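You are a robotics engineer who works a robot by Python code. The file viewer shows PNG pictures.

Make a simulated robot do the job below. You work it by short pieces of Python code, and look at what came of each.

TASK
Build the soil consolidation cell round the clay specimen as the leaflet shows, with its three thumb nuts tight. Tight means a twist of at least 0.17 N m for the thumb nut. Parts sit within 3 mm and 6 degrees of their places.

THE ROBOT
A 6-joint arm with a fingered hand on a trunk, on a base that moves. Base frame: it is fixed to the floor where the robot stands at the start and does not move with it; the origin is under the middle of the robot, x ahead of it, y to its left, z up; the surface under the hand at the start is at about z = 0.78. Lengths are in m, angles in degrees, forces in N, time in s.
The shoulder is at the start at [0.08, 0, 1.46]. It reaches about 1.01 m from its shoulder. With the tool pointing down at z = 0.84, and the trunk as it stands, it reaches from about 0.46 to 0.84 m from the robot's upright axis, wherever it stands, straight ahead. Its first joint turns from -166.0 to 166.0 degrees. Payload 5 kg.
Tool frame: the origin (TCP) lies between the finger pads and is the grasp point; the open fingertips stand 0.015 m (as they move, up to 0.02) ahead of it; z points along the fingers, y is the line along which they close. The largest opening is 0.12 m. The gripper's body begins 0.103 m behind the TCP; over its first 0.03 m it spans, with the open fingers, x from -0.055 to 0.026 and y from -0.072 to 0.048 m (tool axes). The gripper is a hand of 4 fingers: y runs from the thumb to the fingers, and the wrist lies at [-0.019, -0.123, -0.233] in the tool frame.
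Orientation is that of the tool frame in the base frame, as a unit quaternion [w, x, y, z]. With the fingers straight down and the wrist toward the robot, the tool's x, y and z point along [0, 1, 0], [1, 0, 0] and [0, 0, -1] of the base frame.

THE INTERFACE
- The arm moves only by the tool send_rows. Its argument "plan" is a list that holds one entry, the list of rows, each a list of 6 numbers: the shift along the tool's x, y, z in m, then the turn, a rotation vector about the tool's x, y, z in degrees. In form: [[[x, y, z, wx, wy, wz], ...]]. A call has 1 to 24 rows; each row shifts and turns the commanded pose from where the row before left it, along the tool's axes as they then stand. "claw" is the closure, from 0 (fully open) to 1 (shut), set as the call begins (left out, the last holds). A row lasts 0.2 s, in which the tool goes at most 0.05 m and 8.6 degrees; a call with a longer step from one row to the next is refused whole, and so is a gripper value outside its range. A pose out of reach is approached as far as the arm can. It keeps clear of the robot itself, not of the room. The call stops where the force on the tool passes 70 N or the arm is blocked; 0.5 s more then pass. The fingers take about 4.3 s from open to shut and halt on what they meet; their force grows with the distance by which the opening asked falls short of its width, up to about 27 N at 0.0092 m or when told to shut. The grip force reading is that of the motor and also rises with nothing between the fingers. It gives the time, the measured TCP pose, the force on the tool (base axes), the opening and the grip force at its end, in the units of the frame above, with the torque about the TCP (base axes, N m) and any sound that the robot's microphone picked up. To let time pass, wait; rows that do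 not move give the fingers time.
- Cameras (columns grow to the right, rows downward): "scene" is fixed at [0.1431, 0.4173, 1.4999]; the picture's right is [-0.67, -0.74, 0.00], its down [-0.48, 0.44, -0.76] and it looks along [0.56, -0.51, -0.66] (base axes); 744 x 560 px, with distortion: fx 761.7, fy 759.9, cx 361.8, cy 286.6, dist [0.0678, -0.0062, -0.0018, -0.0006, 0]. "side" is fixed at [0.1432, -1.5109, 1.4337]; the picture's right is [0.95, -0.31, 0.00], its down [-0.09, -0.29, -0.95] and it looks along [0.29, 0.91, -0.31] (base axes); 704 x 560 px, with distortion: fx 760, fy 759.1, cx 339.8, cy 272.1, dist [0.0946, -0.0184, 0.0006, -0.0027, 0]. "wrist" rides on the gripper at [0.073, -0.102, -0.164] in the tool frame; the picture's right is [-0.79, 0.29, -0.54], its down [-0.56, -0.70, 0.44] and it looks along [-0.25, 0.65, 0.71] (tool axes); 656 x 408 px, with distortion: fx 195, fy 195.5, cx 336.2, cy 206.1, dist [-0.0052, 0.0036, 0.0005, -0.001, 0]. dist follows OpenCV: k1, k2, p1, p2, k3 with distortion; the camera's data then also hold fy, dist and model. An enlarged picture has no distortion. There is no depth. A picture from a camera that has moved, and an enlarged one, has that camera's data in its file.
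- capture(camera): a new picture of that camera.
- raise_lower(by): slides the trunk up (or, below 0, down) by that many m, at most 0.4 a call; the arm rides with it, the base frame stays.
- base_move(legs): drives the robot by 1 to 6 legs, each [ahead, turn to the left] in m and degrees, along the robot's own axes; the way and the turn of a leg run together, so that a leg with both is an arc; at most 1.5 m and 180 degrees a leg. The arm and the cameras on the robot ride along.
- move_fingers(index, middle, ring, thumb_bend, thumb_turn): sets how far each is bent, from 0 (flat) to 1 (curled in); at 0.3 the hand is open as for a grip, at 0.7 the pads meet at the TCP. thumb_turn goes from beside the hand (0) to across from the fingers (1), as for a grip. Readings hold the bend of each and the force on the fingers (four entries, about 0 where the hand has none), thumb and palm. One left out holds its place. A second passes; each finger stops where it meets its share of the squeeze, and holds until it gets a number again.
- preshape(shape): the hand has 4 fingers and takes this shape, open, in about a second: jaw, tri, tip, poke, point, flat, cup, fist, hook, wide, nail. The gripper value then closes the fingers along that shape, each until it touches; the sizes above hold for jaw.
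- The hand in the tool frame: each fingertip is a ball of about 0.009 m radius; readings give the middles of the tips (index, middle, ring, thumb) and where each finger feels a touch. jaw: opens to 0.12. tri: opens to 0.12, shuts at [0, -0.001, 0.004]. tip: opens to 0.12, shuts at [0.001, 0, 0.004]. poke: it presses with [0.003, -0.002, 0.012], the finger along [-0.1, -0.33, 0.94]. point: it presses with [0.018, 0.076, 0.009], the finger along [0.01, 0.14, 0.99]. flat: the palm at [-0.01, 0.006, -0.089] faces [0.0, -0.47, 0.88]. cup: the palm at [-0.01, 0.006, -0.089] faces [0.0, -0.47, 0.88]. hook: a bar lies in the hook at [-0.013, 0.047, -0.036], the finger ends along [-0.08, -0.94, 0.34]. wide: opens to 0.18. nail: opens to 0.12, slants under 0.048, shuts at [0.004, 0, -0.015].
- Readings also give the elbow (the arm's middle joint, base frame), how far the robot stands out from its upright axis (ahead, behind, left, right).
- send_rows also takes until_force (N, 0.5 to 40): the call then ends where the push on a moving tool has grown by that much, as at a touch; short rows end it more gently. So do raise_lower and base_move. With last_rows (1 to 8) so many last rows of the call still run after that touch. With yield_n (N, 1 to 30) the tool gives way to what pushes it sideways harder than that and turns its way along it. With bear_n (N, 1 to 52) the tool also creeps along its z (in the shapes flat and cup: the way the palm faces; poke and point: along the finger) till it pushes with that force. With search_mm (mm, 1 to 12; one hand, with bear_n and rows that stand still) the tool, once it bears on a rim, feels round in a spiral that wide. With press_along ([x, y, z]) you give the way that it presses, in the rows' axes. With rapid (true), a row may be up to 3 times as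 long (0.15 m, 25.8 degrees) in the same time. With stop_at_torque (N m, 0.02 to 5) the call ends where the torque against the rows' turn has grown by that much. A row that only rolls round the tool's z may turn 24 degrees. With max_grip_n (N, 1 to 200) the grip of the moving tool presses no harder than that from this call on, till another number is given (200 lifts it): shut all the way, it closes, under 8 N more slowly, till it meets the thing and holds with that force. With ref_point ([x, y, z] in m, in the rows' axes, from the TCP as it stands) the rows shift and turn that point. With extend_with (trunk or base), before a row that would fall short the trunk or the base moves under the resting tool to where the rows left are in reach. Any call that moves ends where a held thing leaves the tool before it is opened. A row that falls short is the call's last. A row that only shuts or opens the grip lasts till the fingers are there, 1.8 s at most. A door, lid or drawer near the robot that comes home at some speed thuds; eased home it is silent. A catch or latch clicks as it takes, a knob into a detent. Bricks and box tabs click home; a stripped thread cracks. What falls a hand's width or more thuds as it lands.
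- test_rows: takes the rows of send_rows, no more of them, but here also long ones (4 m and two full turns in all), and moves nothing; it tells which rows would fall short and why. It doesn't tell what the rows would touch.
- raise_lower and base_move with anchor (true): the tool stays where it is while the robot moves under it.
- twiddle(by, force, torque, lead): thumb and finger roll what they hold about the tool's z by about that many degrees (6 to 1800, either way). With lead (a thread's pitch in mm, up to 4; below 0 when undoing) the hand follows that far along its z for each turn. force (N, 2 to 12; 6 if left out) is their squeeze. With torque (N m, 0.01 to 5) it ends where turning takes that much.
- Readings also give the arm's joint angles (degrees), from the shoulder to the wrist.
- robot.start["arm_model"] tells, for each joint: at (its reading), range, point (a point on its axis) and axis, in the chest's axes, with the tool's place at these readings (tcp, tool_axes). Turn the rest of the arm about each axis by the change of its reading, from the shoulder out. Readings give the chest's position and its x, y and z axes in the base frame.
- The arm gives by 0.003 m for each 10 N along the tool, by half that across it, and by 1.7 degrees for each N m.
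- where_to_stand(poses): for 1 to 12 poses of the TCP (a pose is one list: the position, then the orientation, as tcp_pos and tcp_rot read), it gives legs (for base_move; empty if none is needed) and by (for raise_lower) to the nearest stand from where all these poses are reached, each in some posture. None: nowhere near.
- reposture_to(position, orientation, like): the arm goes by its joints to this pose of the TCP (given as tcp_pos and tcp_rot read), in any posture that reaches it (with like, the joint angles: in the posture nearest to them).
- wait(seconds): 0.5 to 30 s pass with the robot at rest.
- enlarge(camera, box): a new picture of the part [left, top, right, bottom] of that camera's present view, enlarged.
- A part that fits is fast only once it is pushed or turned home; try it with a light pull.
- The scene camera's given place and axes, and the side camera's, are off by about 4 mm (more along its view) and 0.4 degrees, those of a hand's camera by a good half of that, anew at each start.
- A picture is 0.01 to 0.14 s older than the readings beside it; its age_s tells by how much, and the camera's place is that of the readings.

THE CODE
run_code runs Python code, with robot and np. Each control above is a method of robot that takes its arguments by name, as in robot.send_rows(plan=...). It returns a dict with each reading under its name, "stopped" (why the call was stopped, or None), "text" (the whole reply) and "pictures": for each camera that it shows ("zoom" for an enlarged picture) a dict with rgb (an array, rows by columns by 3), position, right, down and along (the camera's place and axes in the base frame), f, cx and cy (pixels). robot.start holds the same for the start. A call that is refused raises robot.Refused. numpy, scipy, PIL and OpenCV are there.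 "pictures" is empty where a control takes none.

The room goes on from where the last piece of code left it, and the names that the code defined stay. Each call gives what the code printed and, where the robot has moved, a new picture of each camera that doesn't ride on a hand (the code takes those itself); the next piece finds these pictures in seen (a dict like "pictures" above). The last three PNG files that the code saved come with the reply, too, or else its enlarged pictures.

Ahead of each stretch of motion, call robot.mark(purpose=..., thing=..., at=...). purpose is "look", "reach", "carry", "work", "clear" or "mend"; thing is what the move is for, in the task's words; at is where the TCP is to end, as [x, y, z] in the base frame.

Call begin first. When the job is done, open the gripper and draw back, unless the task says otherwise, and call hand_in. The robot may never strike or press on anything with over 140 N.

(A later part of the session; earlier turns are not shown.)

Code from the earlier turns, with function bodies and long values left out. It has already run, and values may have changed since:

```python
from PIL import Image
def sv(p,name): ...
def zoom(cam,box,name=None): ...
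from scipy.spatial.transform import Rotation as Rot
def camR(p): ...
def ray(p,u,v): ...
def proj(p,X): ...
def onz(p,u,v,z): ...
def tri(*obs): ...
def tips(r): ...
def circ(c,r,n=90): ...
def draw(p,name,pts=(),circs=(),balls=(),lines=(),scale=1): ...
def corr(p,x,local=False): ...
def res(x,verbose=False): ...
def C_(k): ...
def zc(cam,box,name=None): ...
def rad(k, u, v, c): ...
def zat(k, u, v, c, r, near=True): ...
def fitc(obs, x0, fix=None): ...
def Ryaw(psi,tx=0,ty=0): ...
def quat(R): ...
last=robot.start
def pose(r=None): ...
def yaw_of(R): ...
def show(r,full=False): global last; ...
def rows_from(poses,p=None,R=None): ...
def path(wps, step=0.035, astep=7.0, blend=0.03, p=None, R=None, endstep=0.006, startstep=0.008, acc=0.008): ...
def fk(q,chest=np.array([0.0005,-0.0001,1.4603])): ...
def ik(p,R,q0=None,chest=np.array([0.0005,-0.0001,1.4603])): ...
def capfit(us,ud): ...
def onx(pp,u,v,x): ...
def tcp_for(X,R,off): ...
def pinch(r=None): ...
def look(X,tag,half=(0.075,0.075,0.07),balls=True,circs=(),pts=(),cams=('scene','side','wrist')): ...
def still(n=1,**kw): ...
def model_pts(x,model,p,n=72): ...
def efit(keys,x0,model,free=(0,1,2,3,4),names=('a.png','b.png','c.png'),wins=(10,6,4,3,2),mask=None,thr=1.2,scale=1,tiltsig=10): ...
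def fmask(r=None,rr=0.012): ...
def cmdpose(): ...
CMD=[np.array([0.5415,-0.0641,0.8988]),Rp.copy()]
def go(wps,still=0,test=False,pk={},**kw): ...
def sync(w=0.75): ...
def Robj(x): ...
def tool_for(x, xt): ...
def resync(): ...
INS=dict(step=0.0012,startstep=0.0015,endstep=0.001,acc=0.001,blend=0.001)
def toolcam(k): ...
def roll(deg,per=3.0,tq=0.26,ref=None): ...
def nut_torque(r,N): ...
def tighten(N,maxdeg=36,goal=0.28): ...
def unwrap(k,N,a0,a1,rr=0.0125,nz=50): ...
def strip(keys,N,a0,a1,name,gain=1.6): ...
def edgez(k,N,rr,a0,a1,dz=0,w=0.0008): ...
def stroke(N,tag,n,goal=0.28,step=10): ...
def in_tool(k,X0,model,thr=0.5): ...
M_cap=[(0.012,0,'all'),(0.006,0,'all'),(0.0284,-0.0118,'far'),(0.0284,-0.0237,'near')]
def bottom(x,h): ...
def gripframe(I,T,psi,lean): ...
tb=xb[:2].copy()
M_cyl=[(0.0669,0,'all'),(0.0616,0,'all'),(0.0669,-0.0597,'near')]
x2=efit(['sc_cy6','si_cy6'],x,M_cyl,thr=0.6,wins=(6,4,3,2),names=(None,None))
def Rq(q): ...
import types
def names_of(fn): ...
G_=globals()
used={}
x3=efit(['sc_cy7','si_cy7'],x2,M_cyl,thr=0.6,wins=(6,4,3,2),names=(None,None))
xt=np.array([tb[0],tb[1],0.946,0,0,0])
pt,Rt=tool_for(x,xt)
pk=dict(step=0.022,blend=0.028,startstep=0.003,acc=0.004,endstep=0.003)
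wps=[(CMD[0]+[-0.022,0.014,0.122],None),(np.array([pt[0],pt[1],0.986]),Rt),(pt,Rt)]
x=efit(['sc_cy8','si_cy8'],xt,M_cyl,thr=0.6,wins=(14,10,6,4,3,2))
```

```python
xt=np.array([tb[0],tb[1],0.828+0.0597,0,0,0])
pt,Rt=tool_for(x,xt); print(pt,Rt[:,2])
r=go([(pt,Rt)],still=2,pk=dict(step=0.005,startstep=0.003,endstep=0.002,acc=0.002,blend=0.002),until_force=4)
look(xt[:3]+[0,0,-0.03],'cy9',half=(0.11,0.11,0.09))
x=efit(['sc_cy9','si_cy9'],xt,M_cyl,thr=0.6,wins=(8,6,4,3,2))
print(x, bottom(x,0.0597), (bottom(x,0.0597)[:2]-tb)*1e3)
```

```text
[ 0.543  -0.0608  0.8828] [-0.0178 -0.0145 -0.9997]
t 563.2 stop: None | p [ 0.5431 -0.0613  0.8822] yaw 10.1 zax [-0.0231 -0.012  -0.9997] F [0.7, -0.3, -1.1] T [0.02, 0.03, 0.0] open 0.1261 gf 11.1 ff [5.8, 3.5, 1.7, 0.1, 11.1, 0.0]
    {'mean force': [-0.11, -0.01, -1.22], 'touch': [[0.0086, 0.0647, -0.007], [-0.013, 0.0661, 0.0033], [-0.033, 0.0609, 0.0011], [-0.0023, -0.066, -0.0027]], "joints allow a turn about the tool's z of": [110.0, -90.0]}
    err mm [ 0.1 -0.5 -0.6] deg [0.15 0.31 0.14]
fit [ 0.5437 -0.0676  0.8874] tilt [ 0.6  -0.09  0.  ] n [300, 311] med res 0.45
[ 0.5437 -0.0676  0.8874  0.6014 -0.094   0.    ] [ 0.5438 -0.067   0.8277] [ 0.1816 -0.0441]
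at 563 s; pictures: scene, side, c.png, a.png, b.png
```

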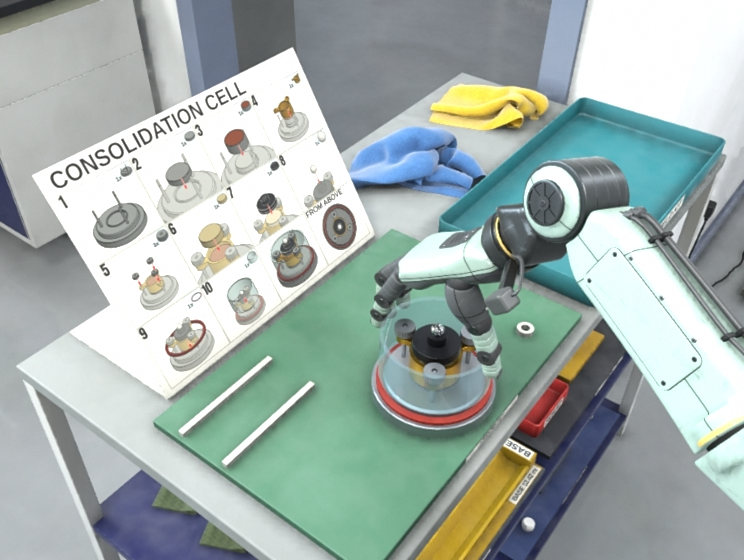

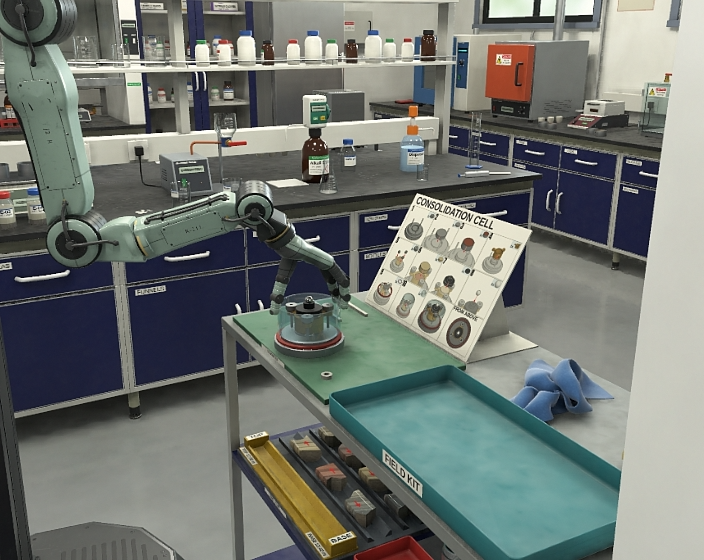

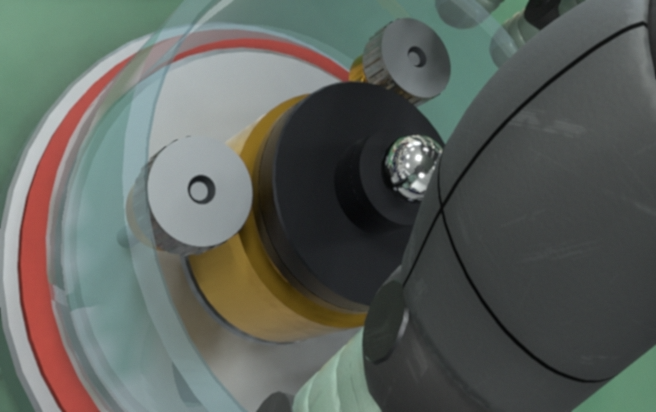

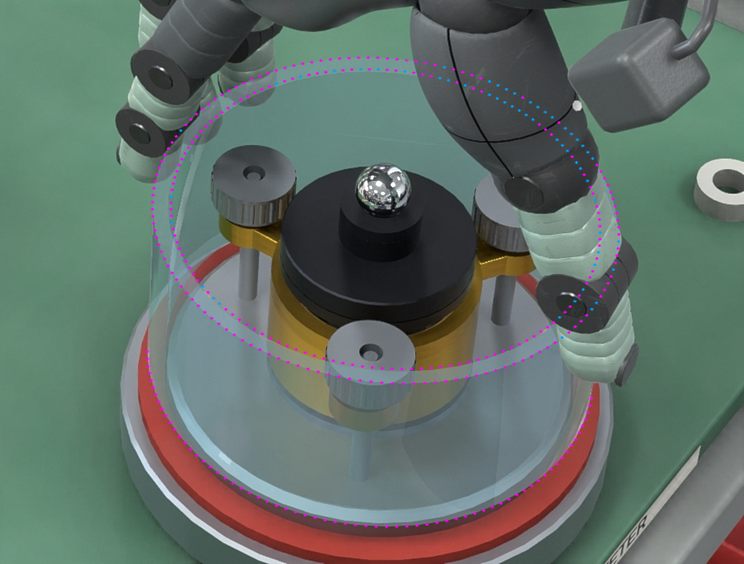

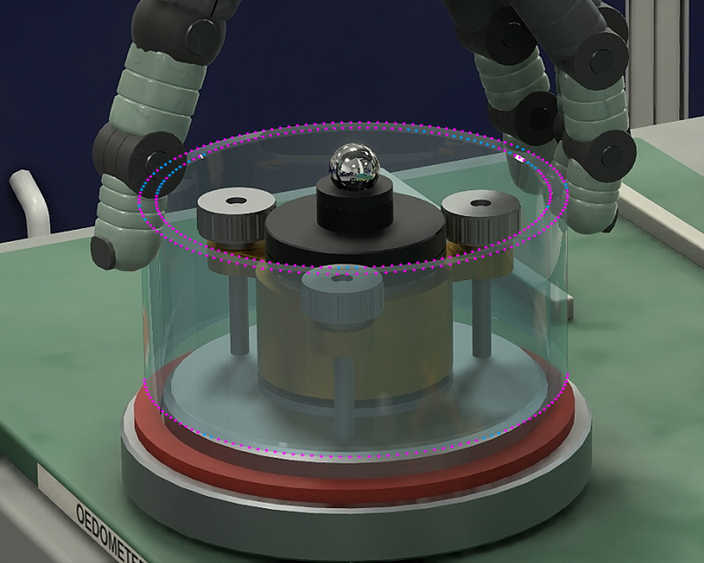

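```python
xt=np.array([tb[0],tb[1],0.8175+0.0597-0.003,0.2,0,0])
pt,Rt=tool_for(x,xt); print(pt,Rt[:,2])
r=go([(pt,Rt)],still=2,pk=INS,until_force=6)
xg=np.array([tb[0],tb[1],0.8175+0.0597,0,0,0])
look(xg[:3]+[0,0,-0.025],'cy10',half=(0.11,0.11,0.09))
x=efit(['sc_cy10','si_cy10'],xg,M_cyl,thr=0.6,wins=(8,6,4,3,2))
print(x, bottom(x,0.0597), (bottom(x,0.0597)[:2]-tb)*1e3)
```

```text
[ 0.5429 -0.0602  0.8696] [-0.0194 -0.0215 -0.9996]
t 566.2 stop: None | p [ 0.5425 -0.06    0.871 ] yaw 10.1 zax [-0.0211 -0.0189 -0.9996] F [-1.7, -1.6, 1.8] T [-0.03, 0.19, -0.01] open 0.1272 gf 11.1 ff [6.7, 4.2, 2.2, 0.0, 15.3, 0.0]
    {'mean force': [-2.01, -1.6, 2.65], 'touch': [[0.0077, 0.0647, -0.0071], [-0.0142, 0.0672, 0.0033], [-0.0331, 0.0628, 0.001], [-0.0009, -0.0656, -0.0045]], "joints allow a turn about the tool's z of": [120.0, -90.0]}
    err mm [-0.4  0.2  1.4] deg [0.15 0.1  0.07]
fit [ 0.5443 -0.0668  0.8773] tilt [ 0.06 -0.03  0.  ] n [303, 318] med res 0.46
[ 0.5443 -0.0668  0.8773  0.0565 -0.0251  0.    ] [ 0.5443 -0.0668  0.8176] [0.7552 0.201 ]
at 566 s; pictures: scene, side, c.png, a.png, b.png
```

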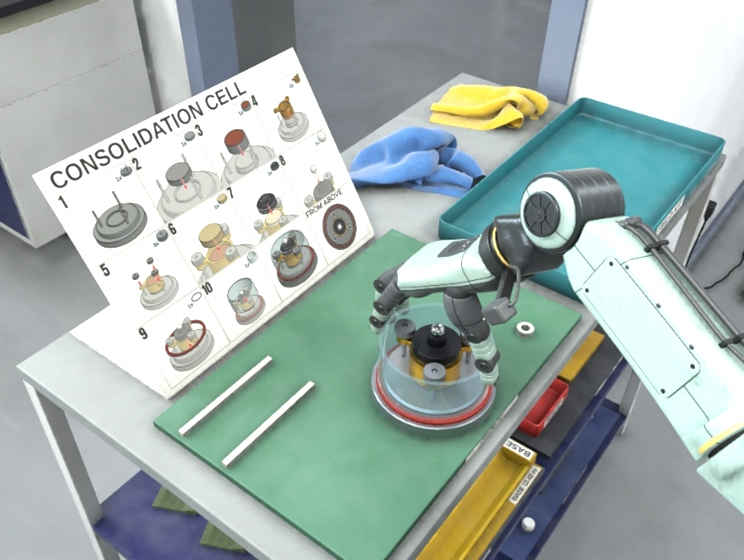

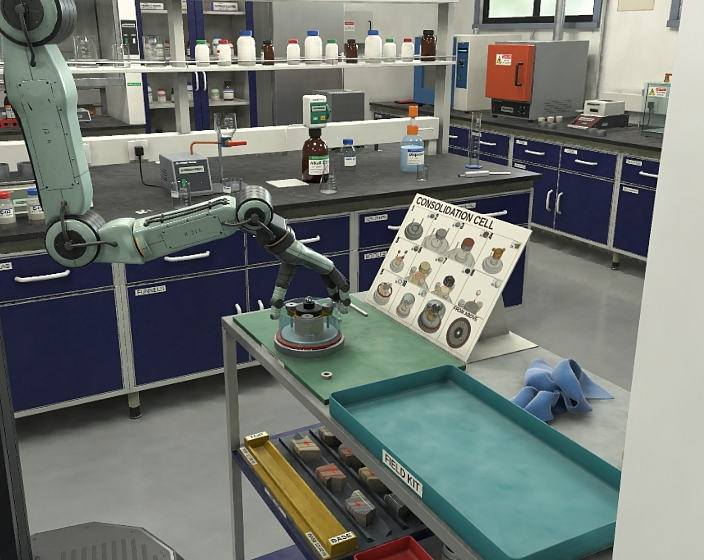

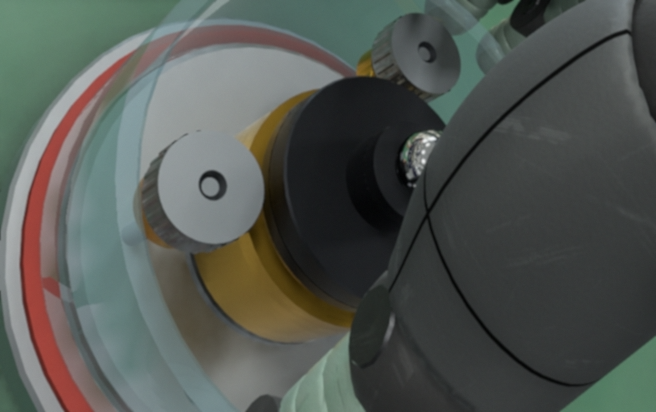

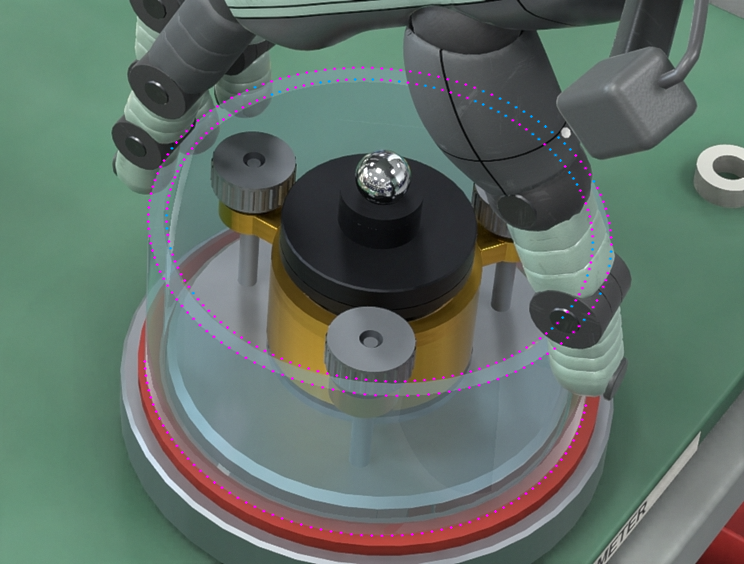

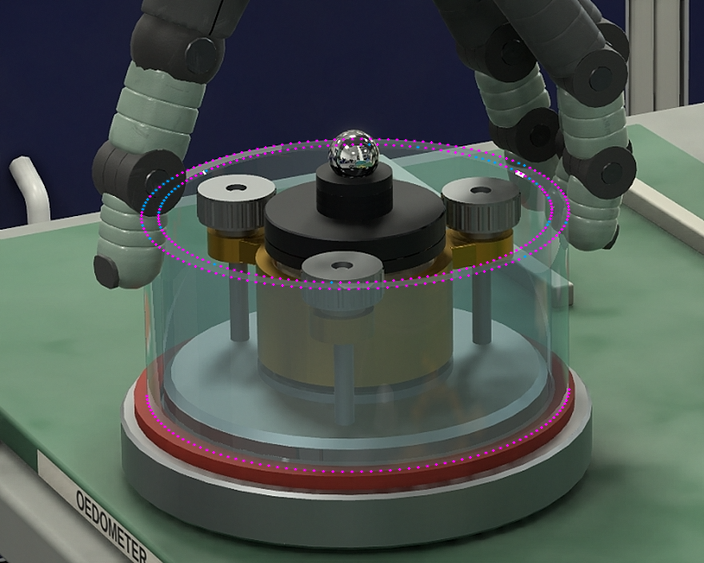

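```python
robot.mark(purpose='clear', thing='clear cell wall', at=[0.52,-0.07,1.04])
r=still(1,claw=0.15)
T_=tips(last); print(T_, np.linalg.norm(T_[:,:2]-tb,axis=1))
if max(last['finger forces'])<1.0 and np.linalg.norm(T_[:,:2]-tb,axis=1).min()>0.079:
    r=go([(CMD[0]+[0,0,0.085],None),(np.array([0.52,-0.07,1.04]),None)],pk=dict(step=0.024,blend=0.025,startstep=0.004,acc=0.005,endstep=0.004))
    look(xg[:3]+[0,0,-0.025],'fin',half=(0.105,0.105,0.09),balls=False)
```

```text
t 568.5 stop: None | p [ 0.5424 -0.06    0.8713] yaw 10.1 zax [-0.0182 -0.0186 -0.9997] F [-0.1, -0.6, -0.1] T [0.01, 0.02, -0.05] open 0.1526 gf 0.0 ff [0.0, 0.0, 0.0, 0.0, 0.1, 0.0]
    {'mean force': [-0.1, 0.05, -0.14], "joints allow a turn about the tool's z of": [120.0, -90.0]}
[[ 0.6254 -0.0371  0.8757]
 [ 0.6292 -0.0594  0.8748]
 [ 0.6333 -0.0804  0.8803]
 [ 0.4574 -0.0757  0.8803]] [0.0871 0.086  0.0907 0.0866]
t 571.1 stop: None | p [ 0.518  -0.0714  1.0397] yaw 10.1 zax [-0.0182 -0.0186 -0.9997] F [-0.5, -0.6, -0.5] T [0.0, 0.0, 0.02] open 0.1526 gf 0.0 ff [0.0, 0.1, 0.0, 0.1, 0.1, 0.0]
    {"joints allow a turn about the tool's z of": [70.0, -30.0]}
    err mm [-2.  -1.4 -0.3] deg [ 0.17 -0.07  0.07]
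at 571 s; pictures: scene, side, a.png, b.png, c.png
```

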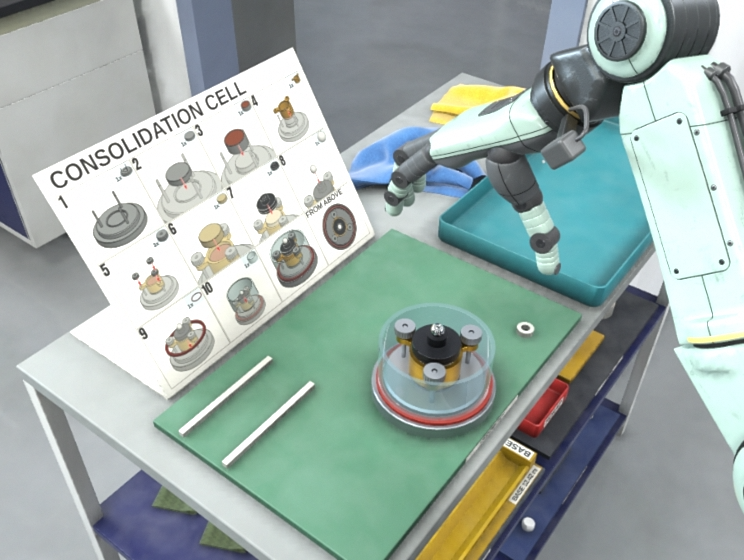

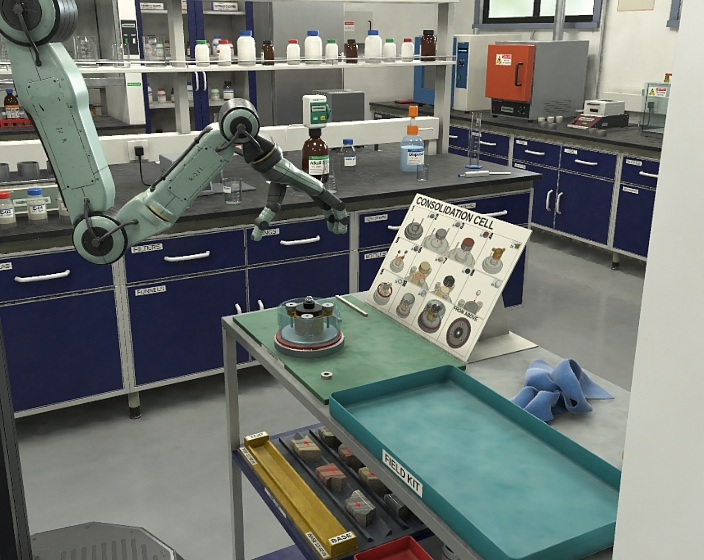

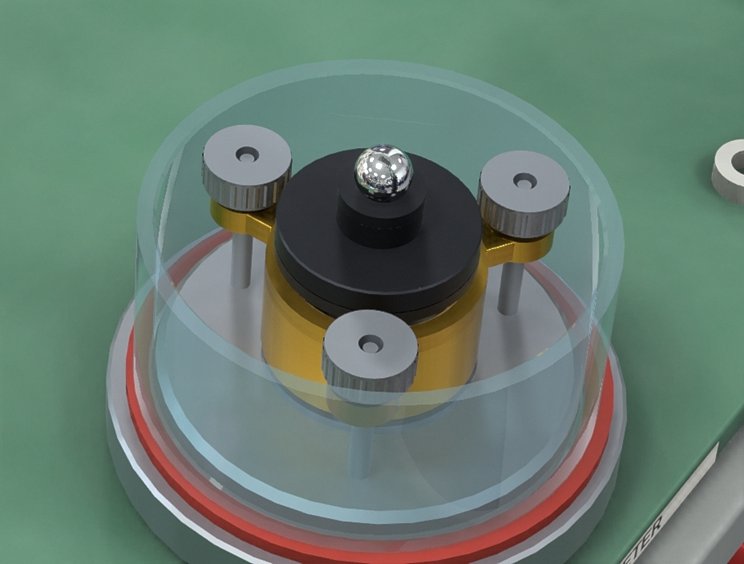

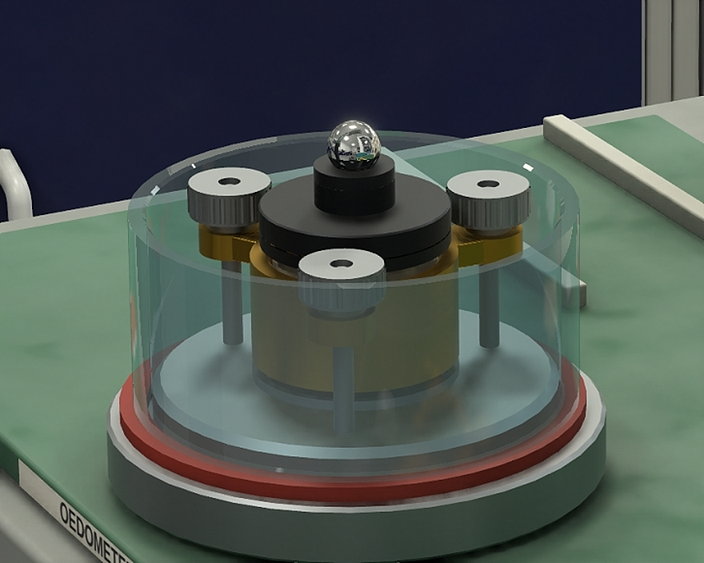

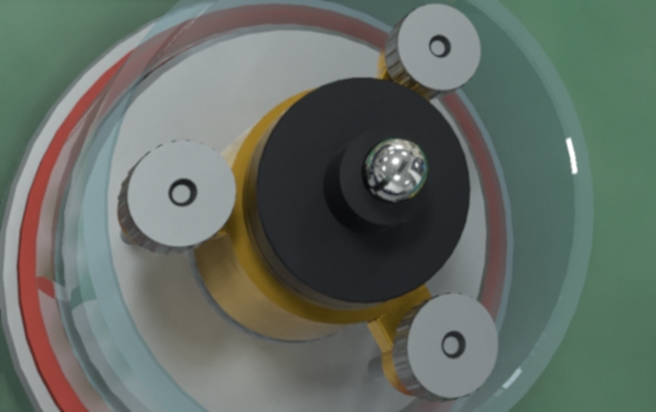

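```python
xf=efit(['sc_fin','si_fin'],xg,M_cyl,thr=0.6,wins=(8,6,4,3,2),names=(None,None))
print('wall',bottom(xf,0.0597),(xf[:2]-tb)*1e3)
xc=efit(['sc_fin','si_fin'],np.array([0.5442,-0.0669,0.8904,0,0,0]),M_cap,wins=(6,4,3,2),names=(None,None))
print('cap',(xc[:2]-tb)*1e3)
z1=robot.enlarge(camera='scene',box=[30,40,390,400])['pictures']['zoom']['rgb']
z2=robot.enlarge(camera='scene',box=[215,185,375,335])['pictures']['zoom']['rgb']
Image.fromarray(np.asarray(z1).astype(np.uint8)).resize((1100,1100),Image.LANCZOS).save('a.png')
Image.fromarray(np.asarray(z2).astype(np.uint8)).save('b.png')
s0=np.asarray(robot.start['pictures']['scene']['rgb']).astype(np.uint8); s1=np.asarray(robot.capture(camera='scene')['pictures']['scene']['rgb']).astype(np.uint8)
Image.fromarray(np.hstack([s0,s1])).save('c.png')
```

```text
fit [ 0.5439 -0.0666  0.8773] tilt [0.08 0.02 0.  ] n [314, 341] med res 0.43
wall [ 0.5438 -0.0665  0.8176] [0.2779 0.4153]
fit [ 0.5442 -0.0666  0.8904] tilt [0.18 0.52 0.  ] n [105, 111] med res 0.28
cap [0.6249 0.4062]
at 571 s; pictures: a.png, b.png, c.png
```

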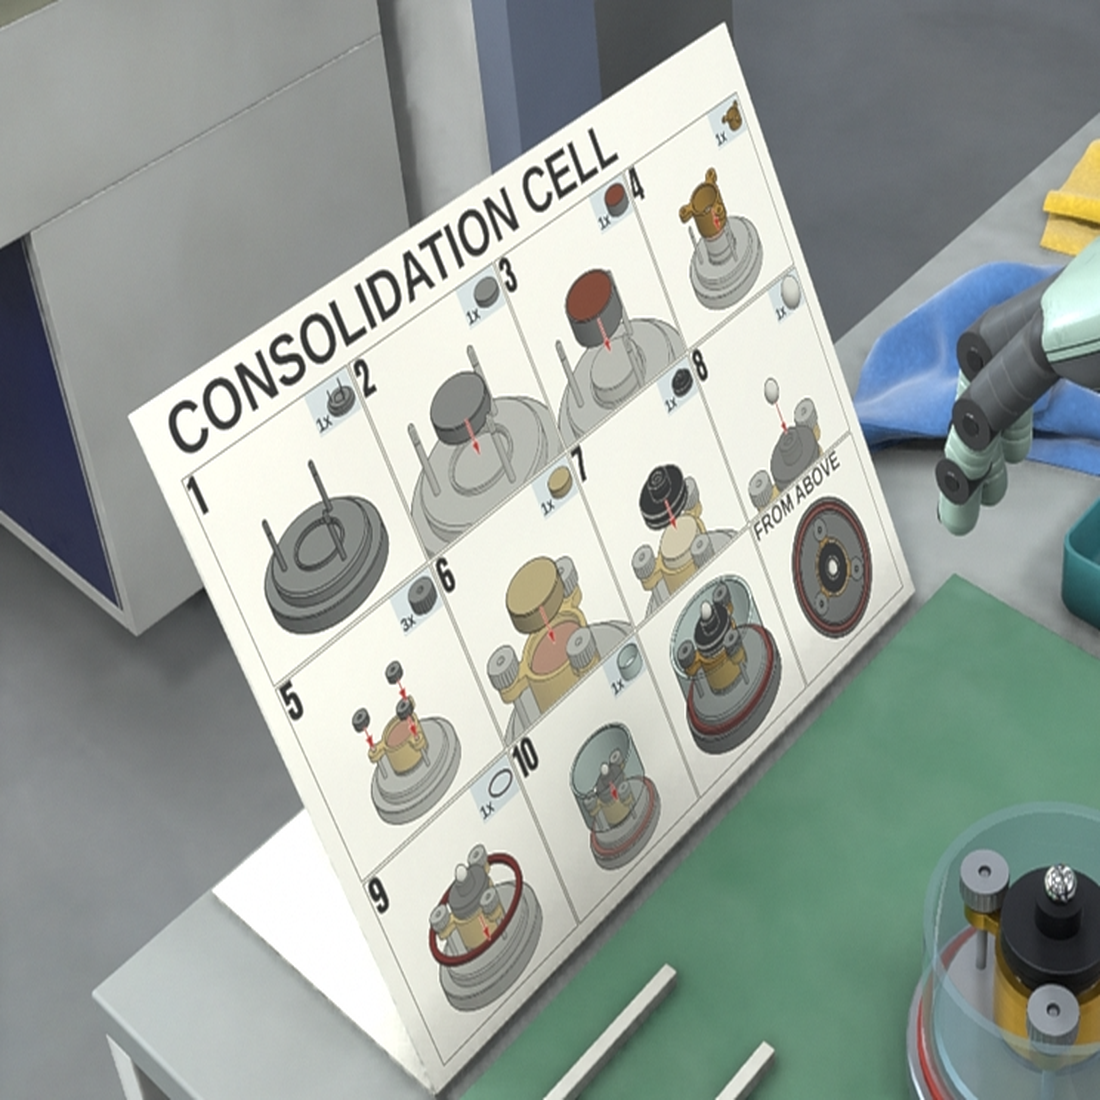

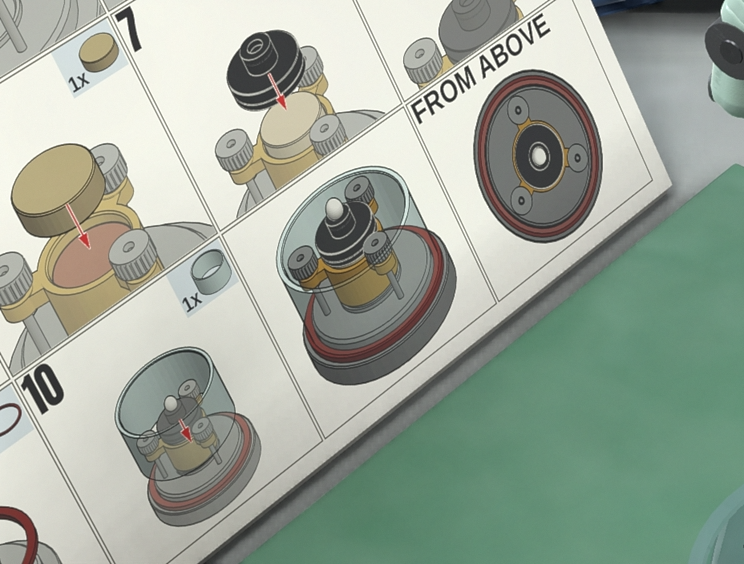

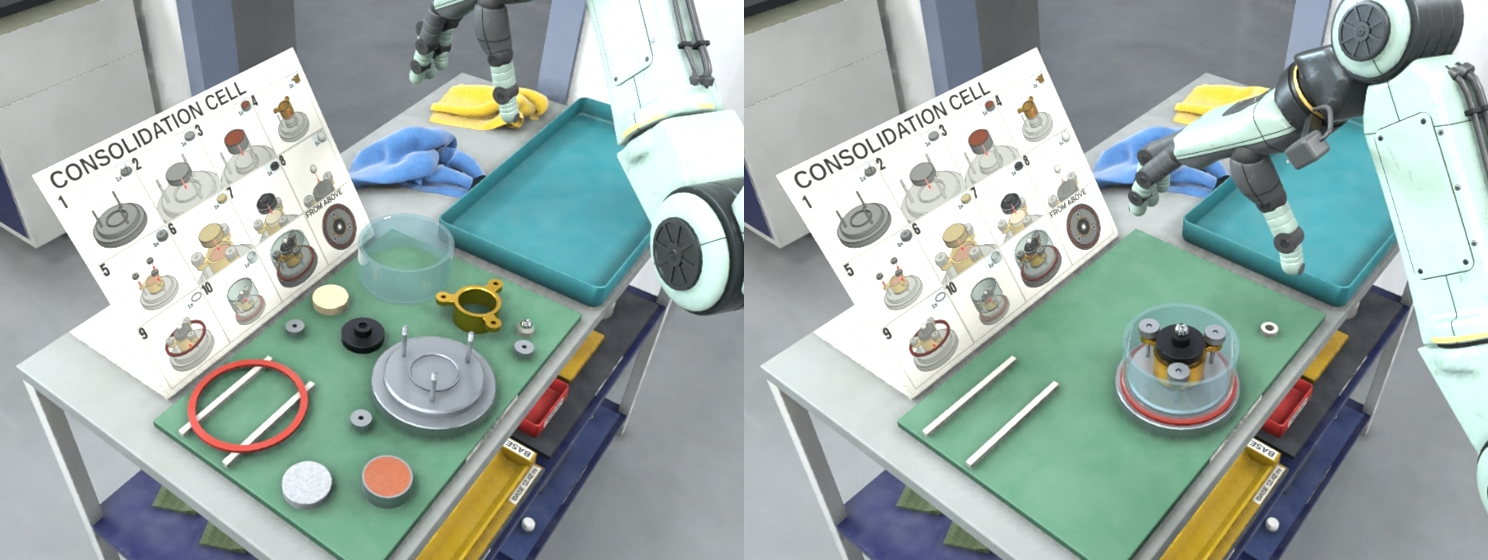

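Request:
hand_in()

```text
Handed in.
```

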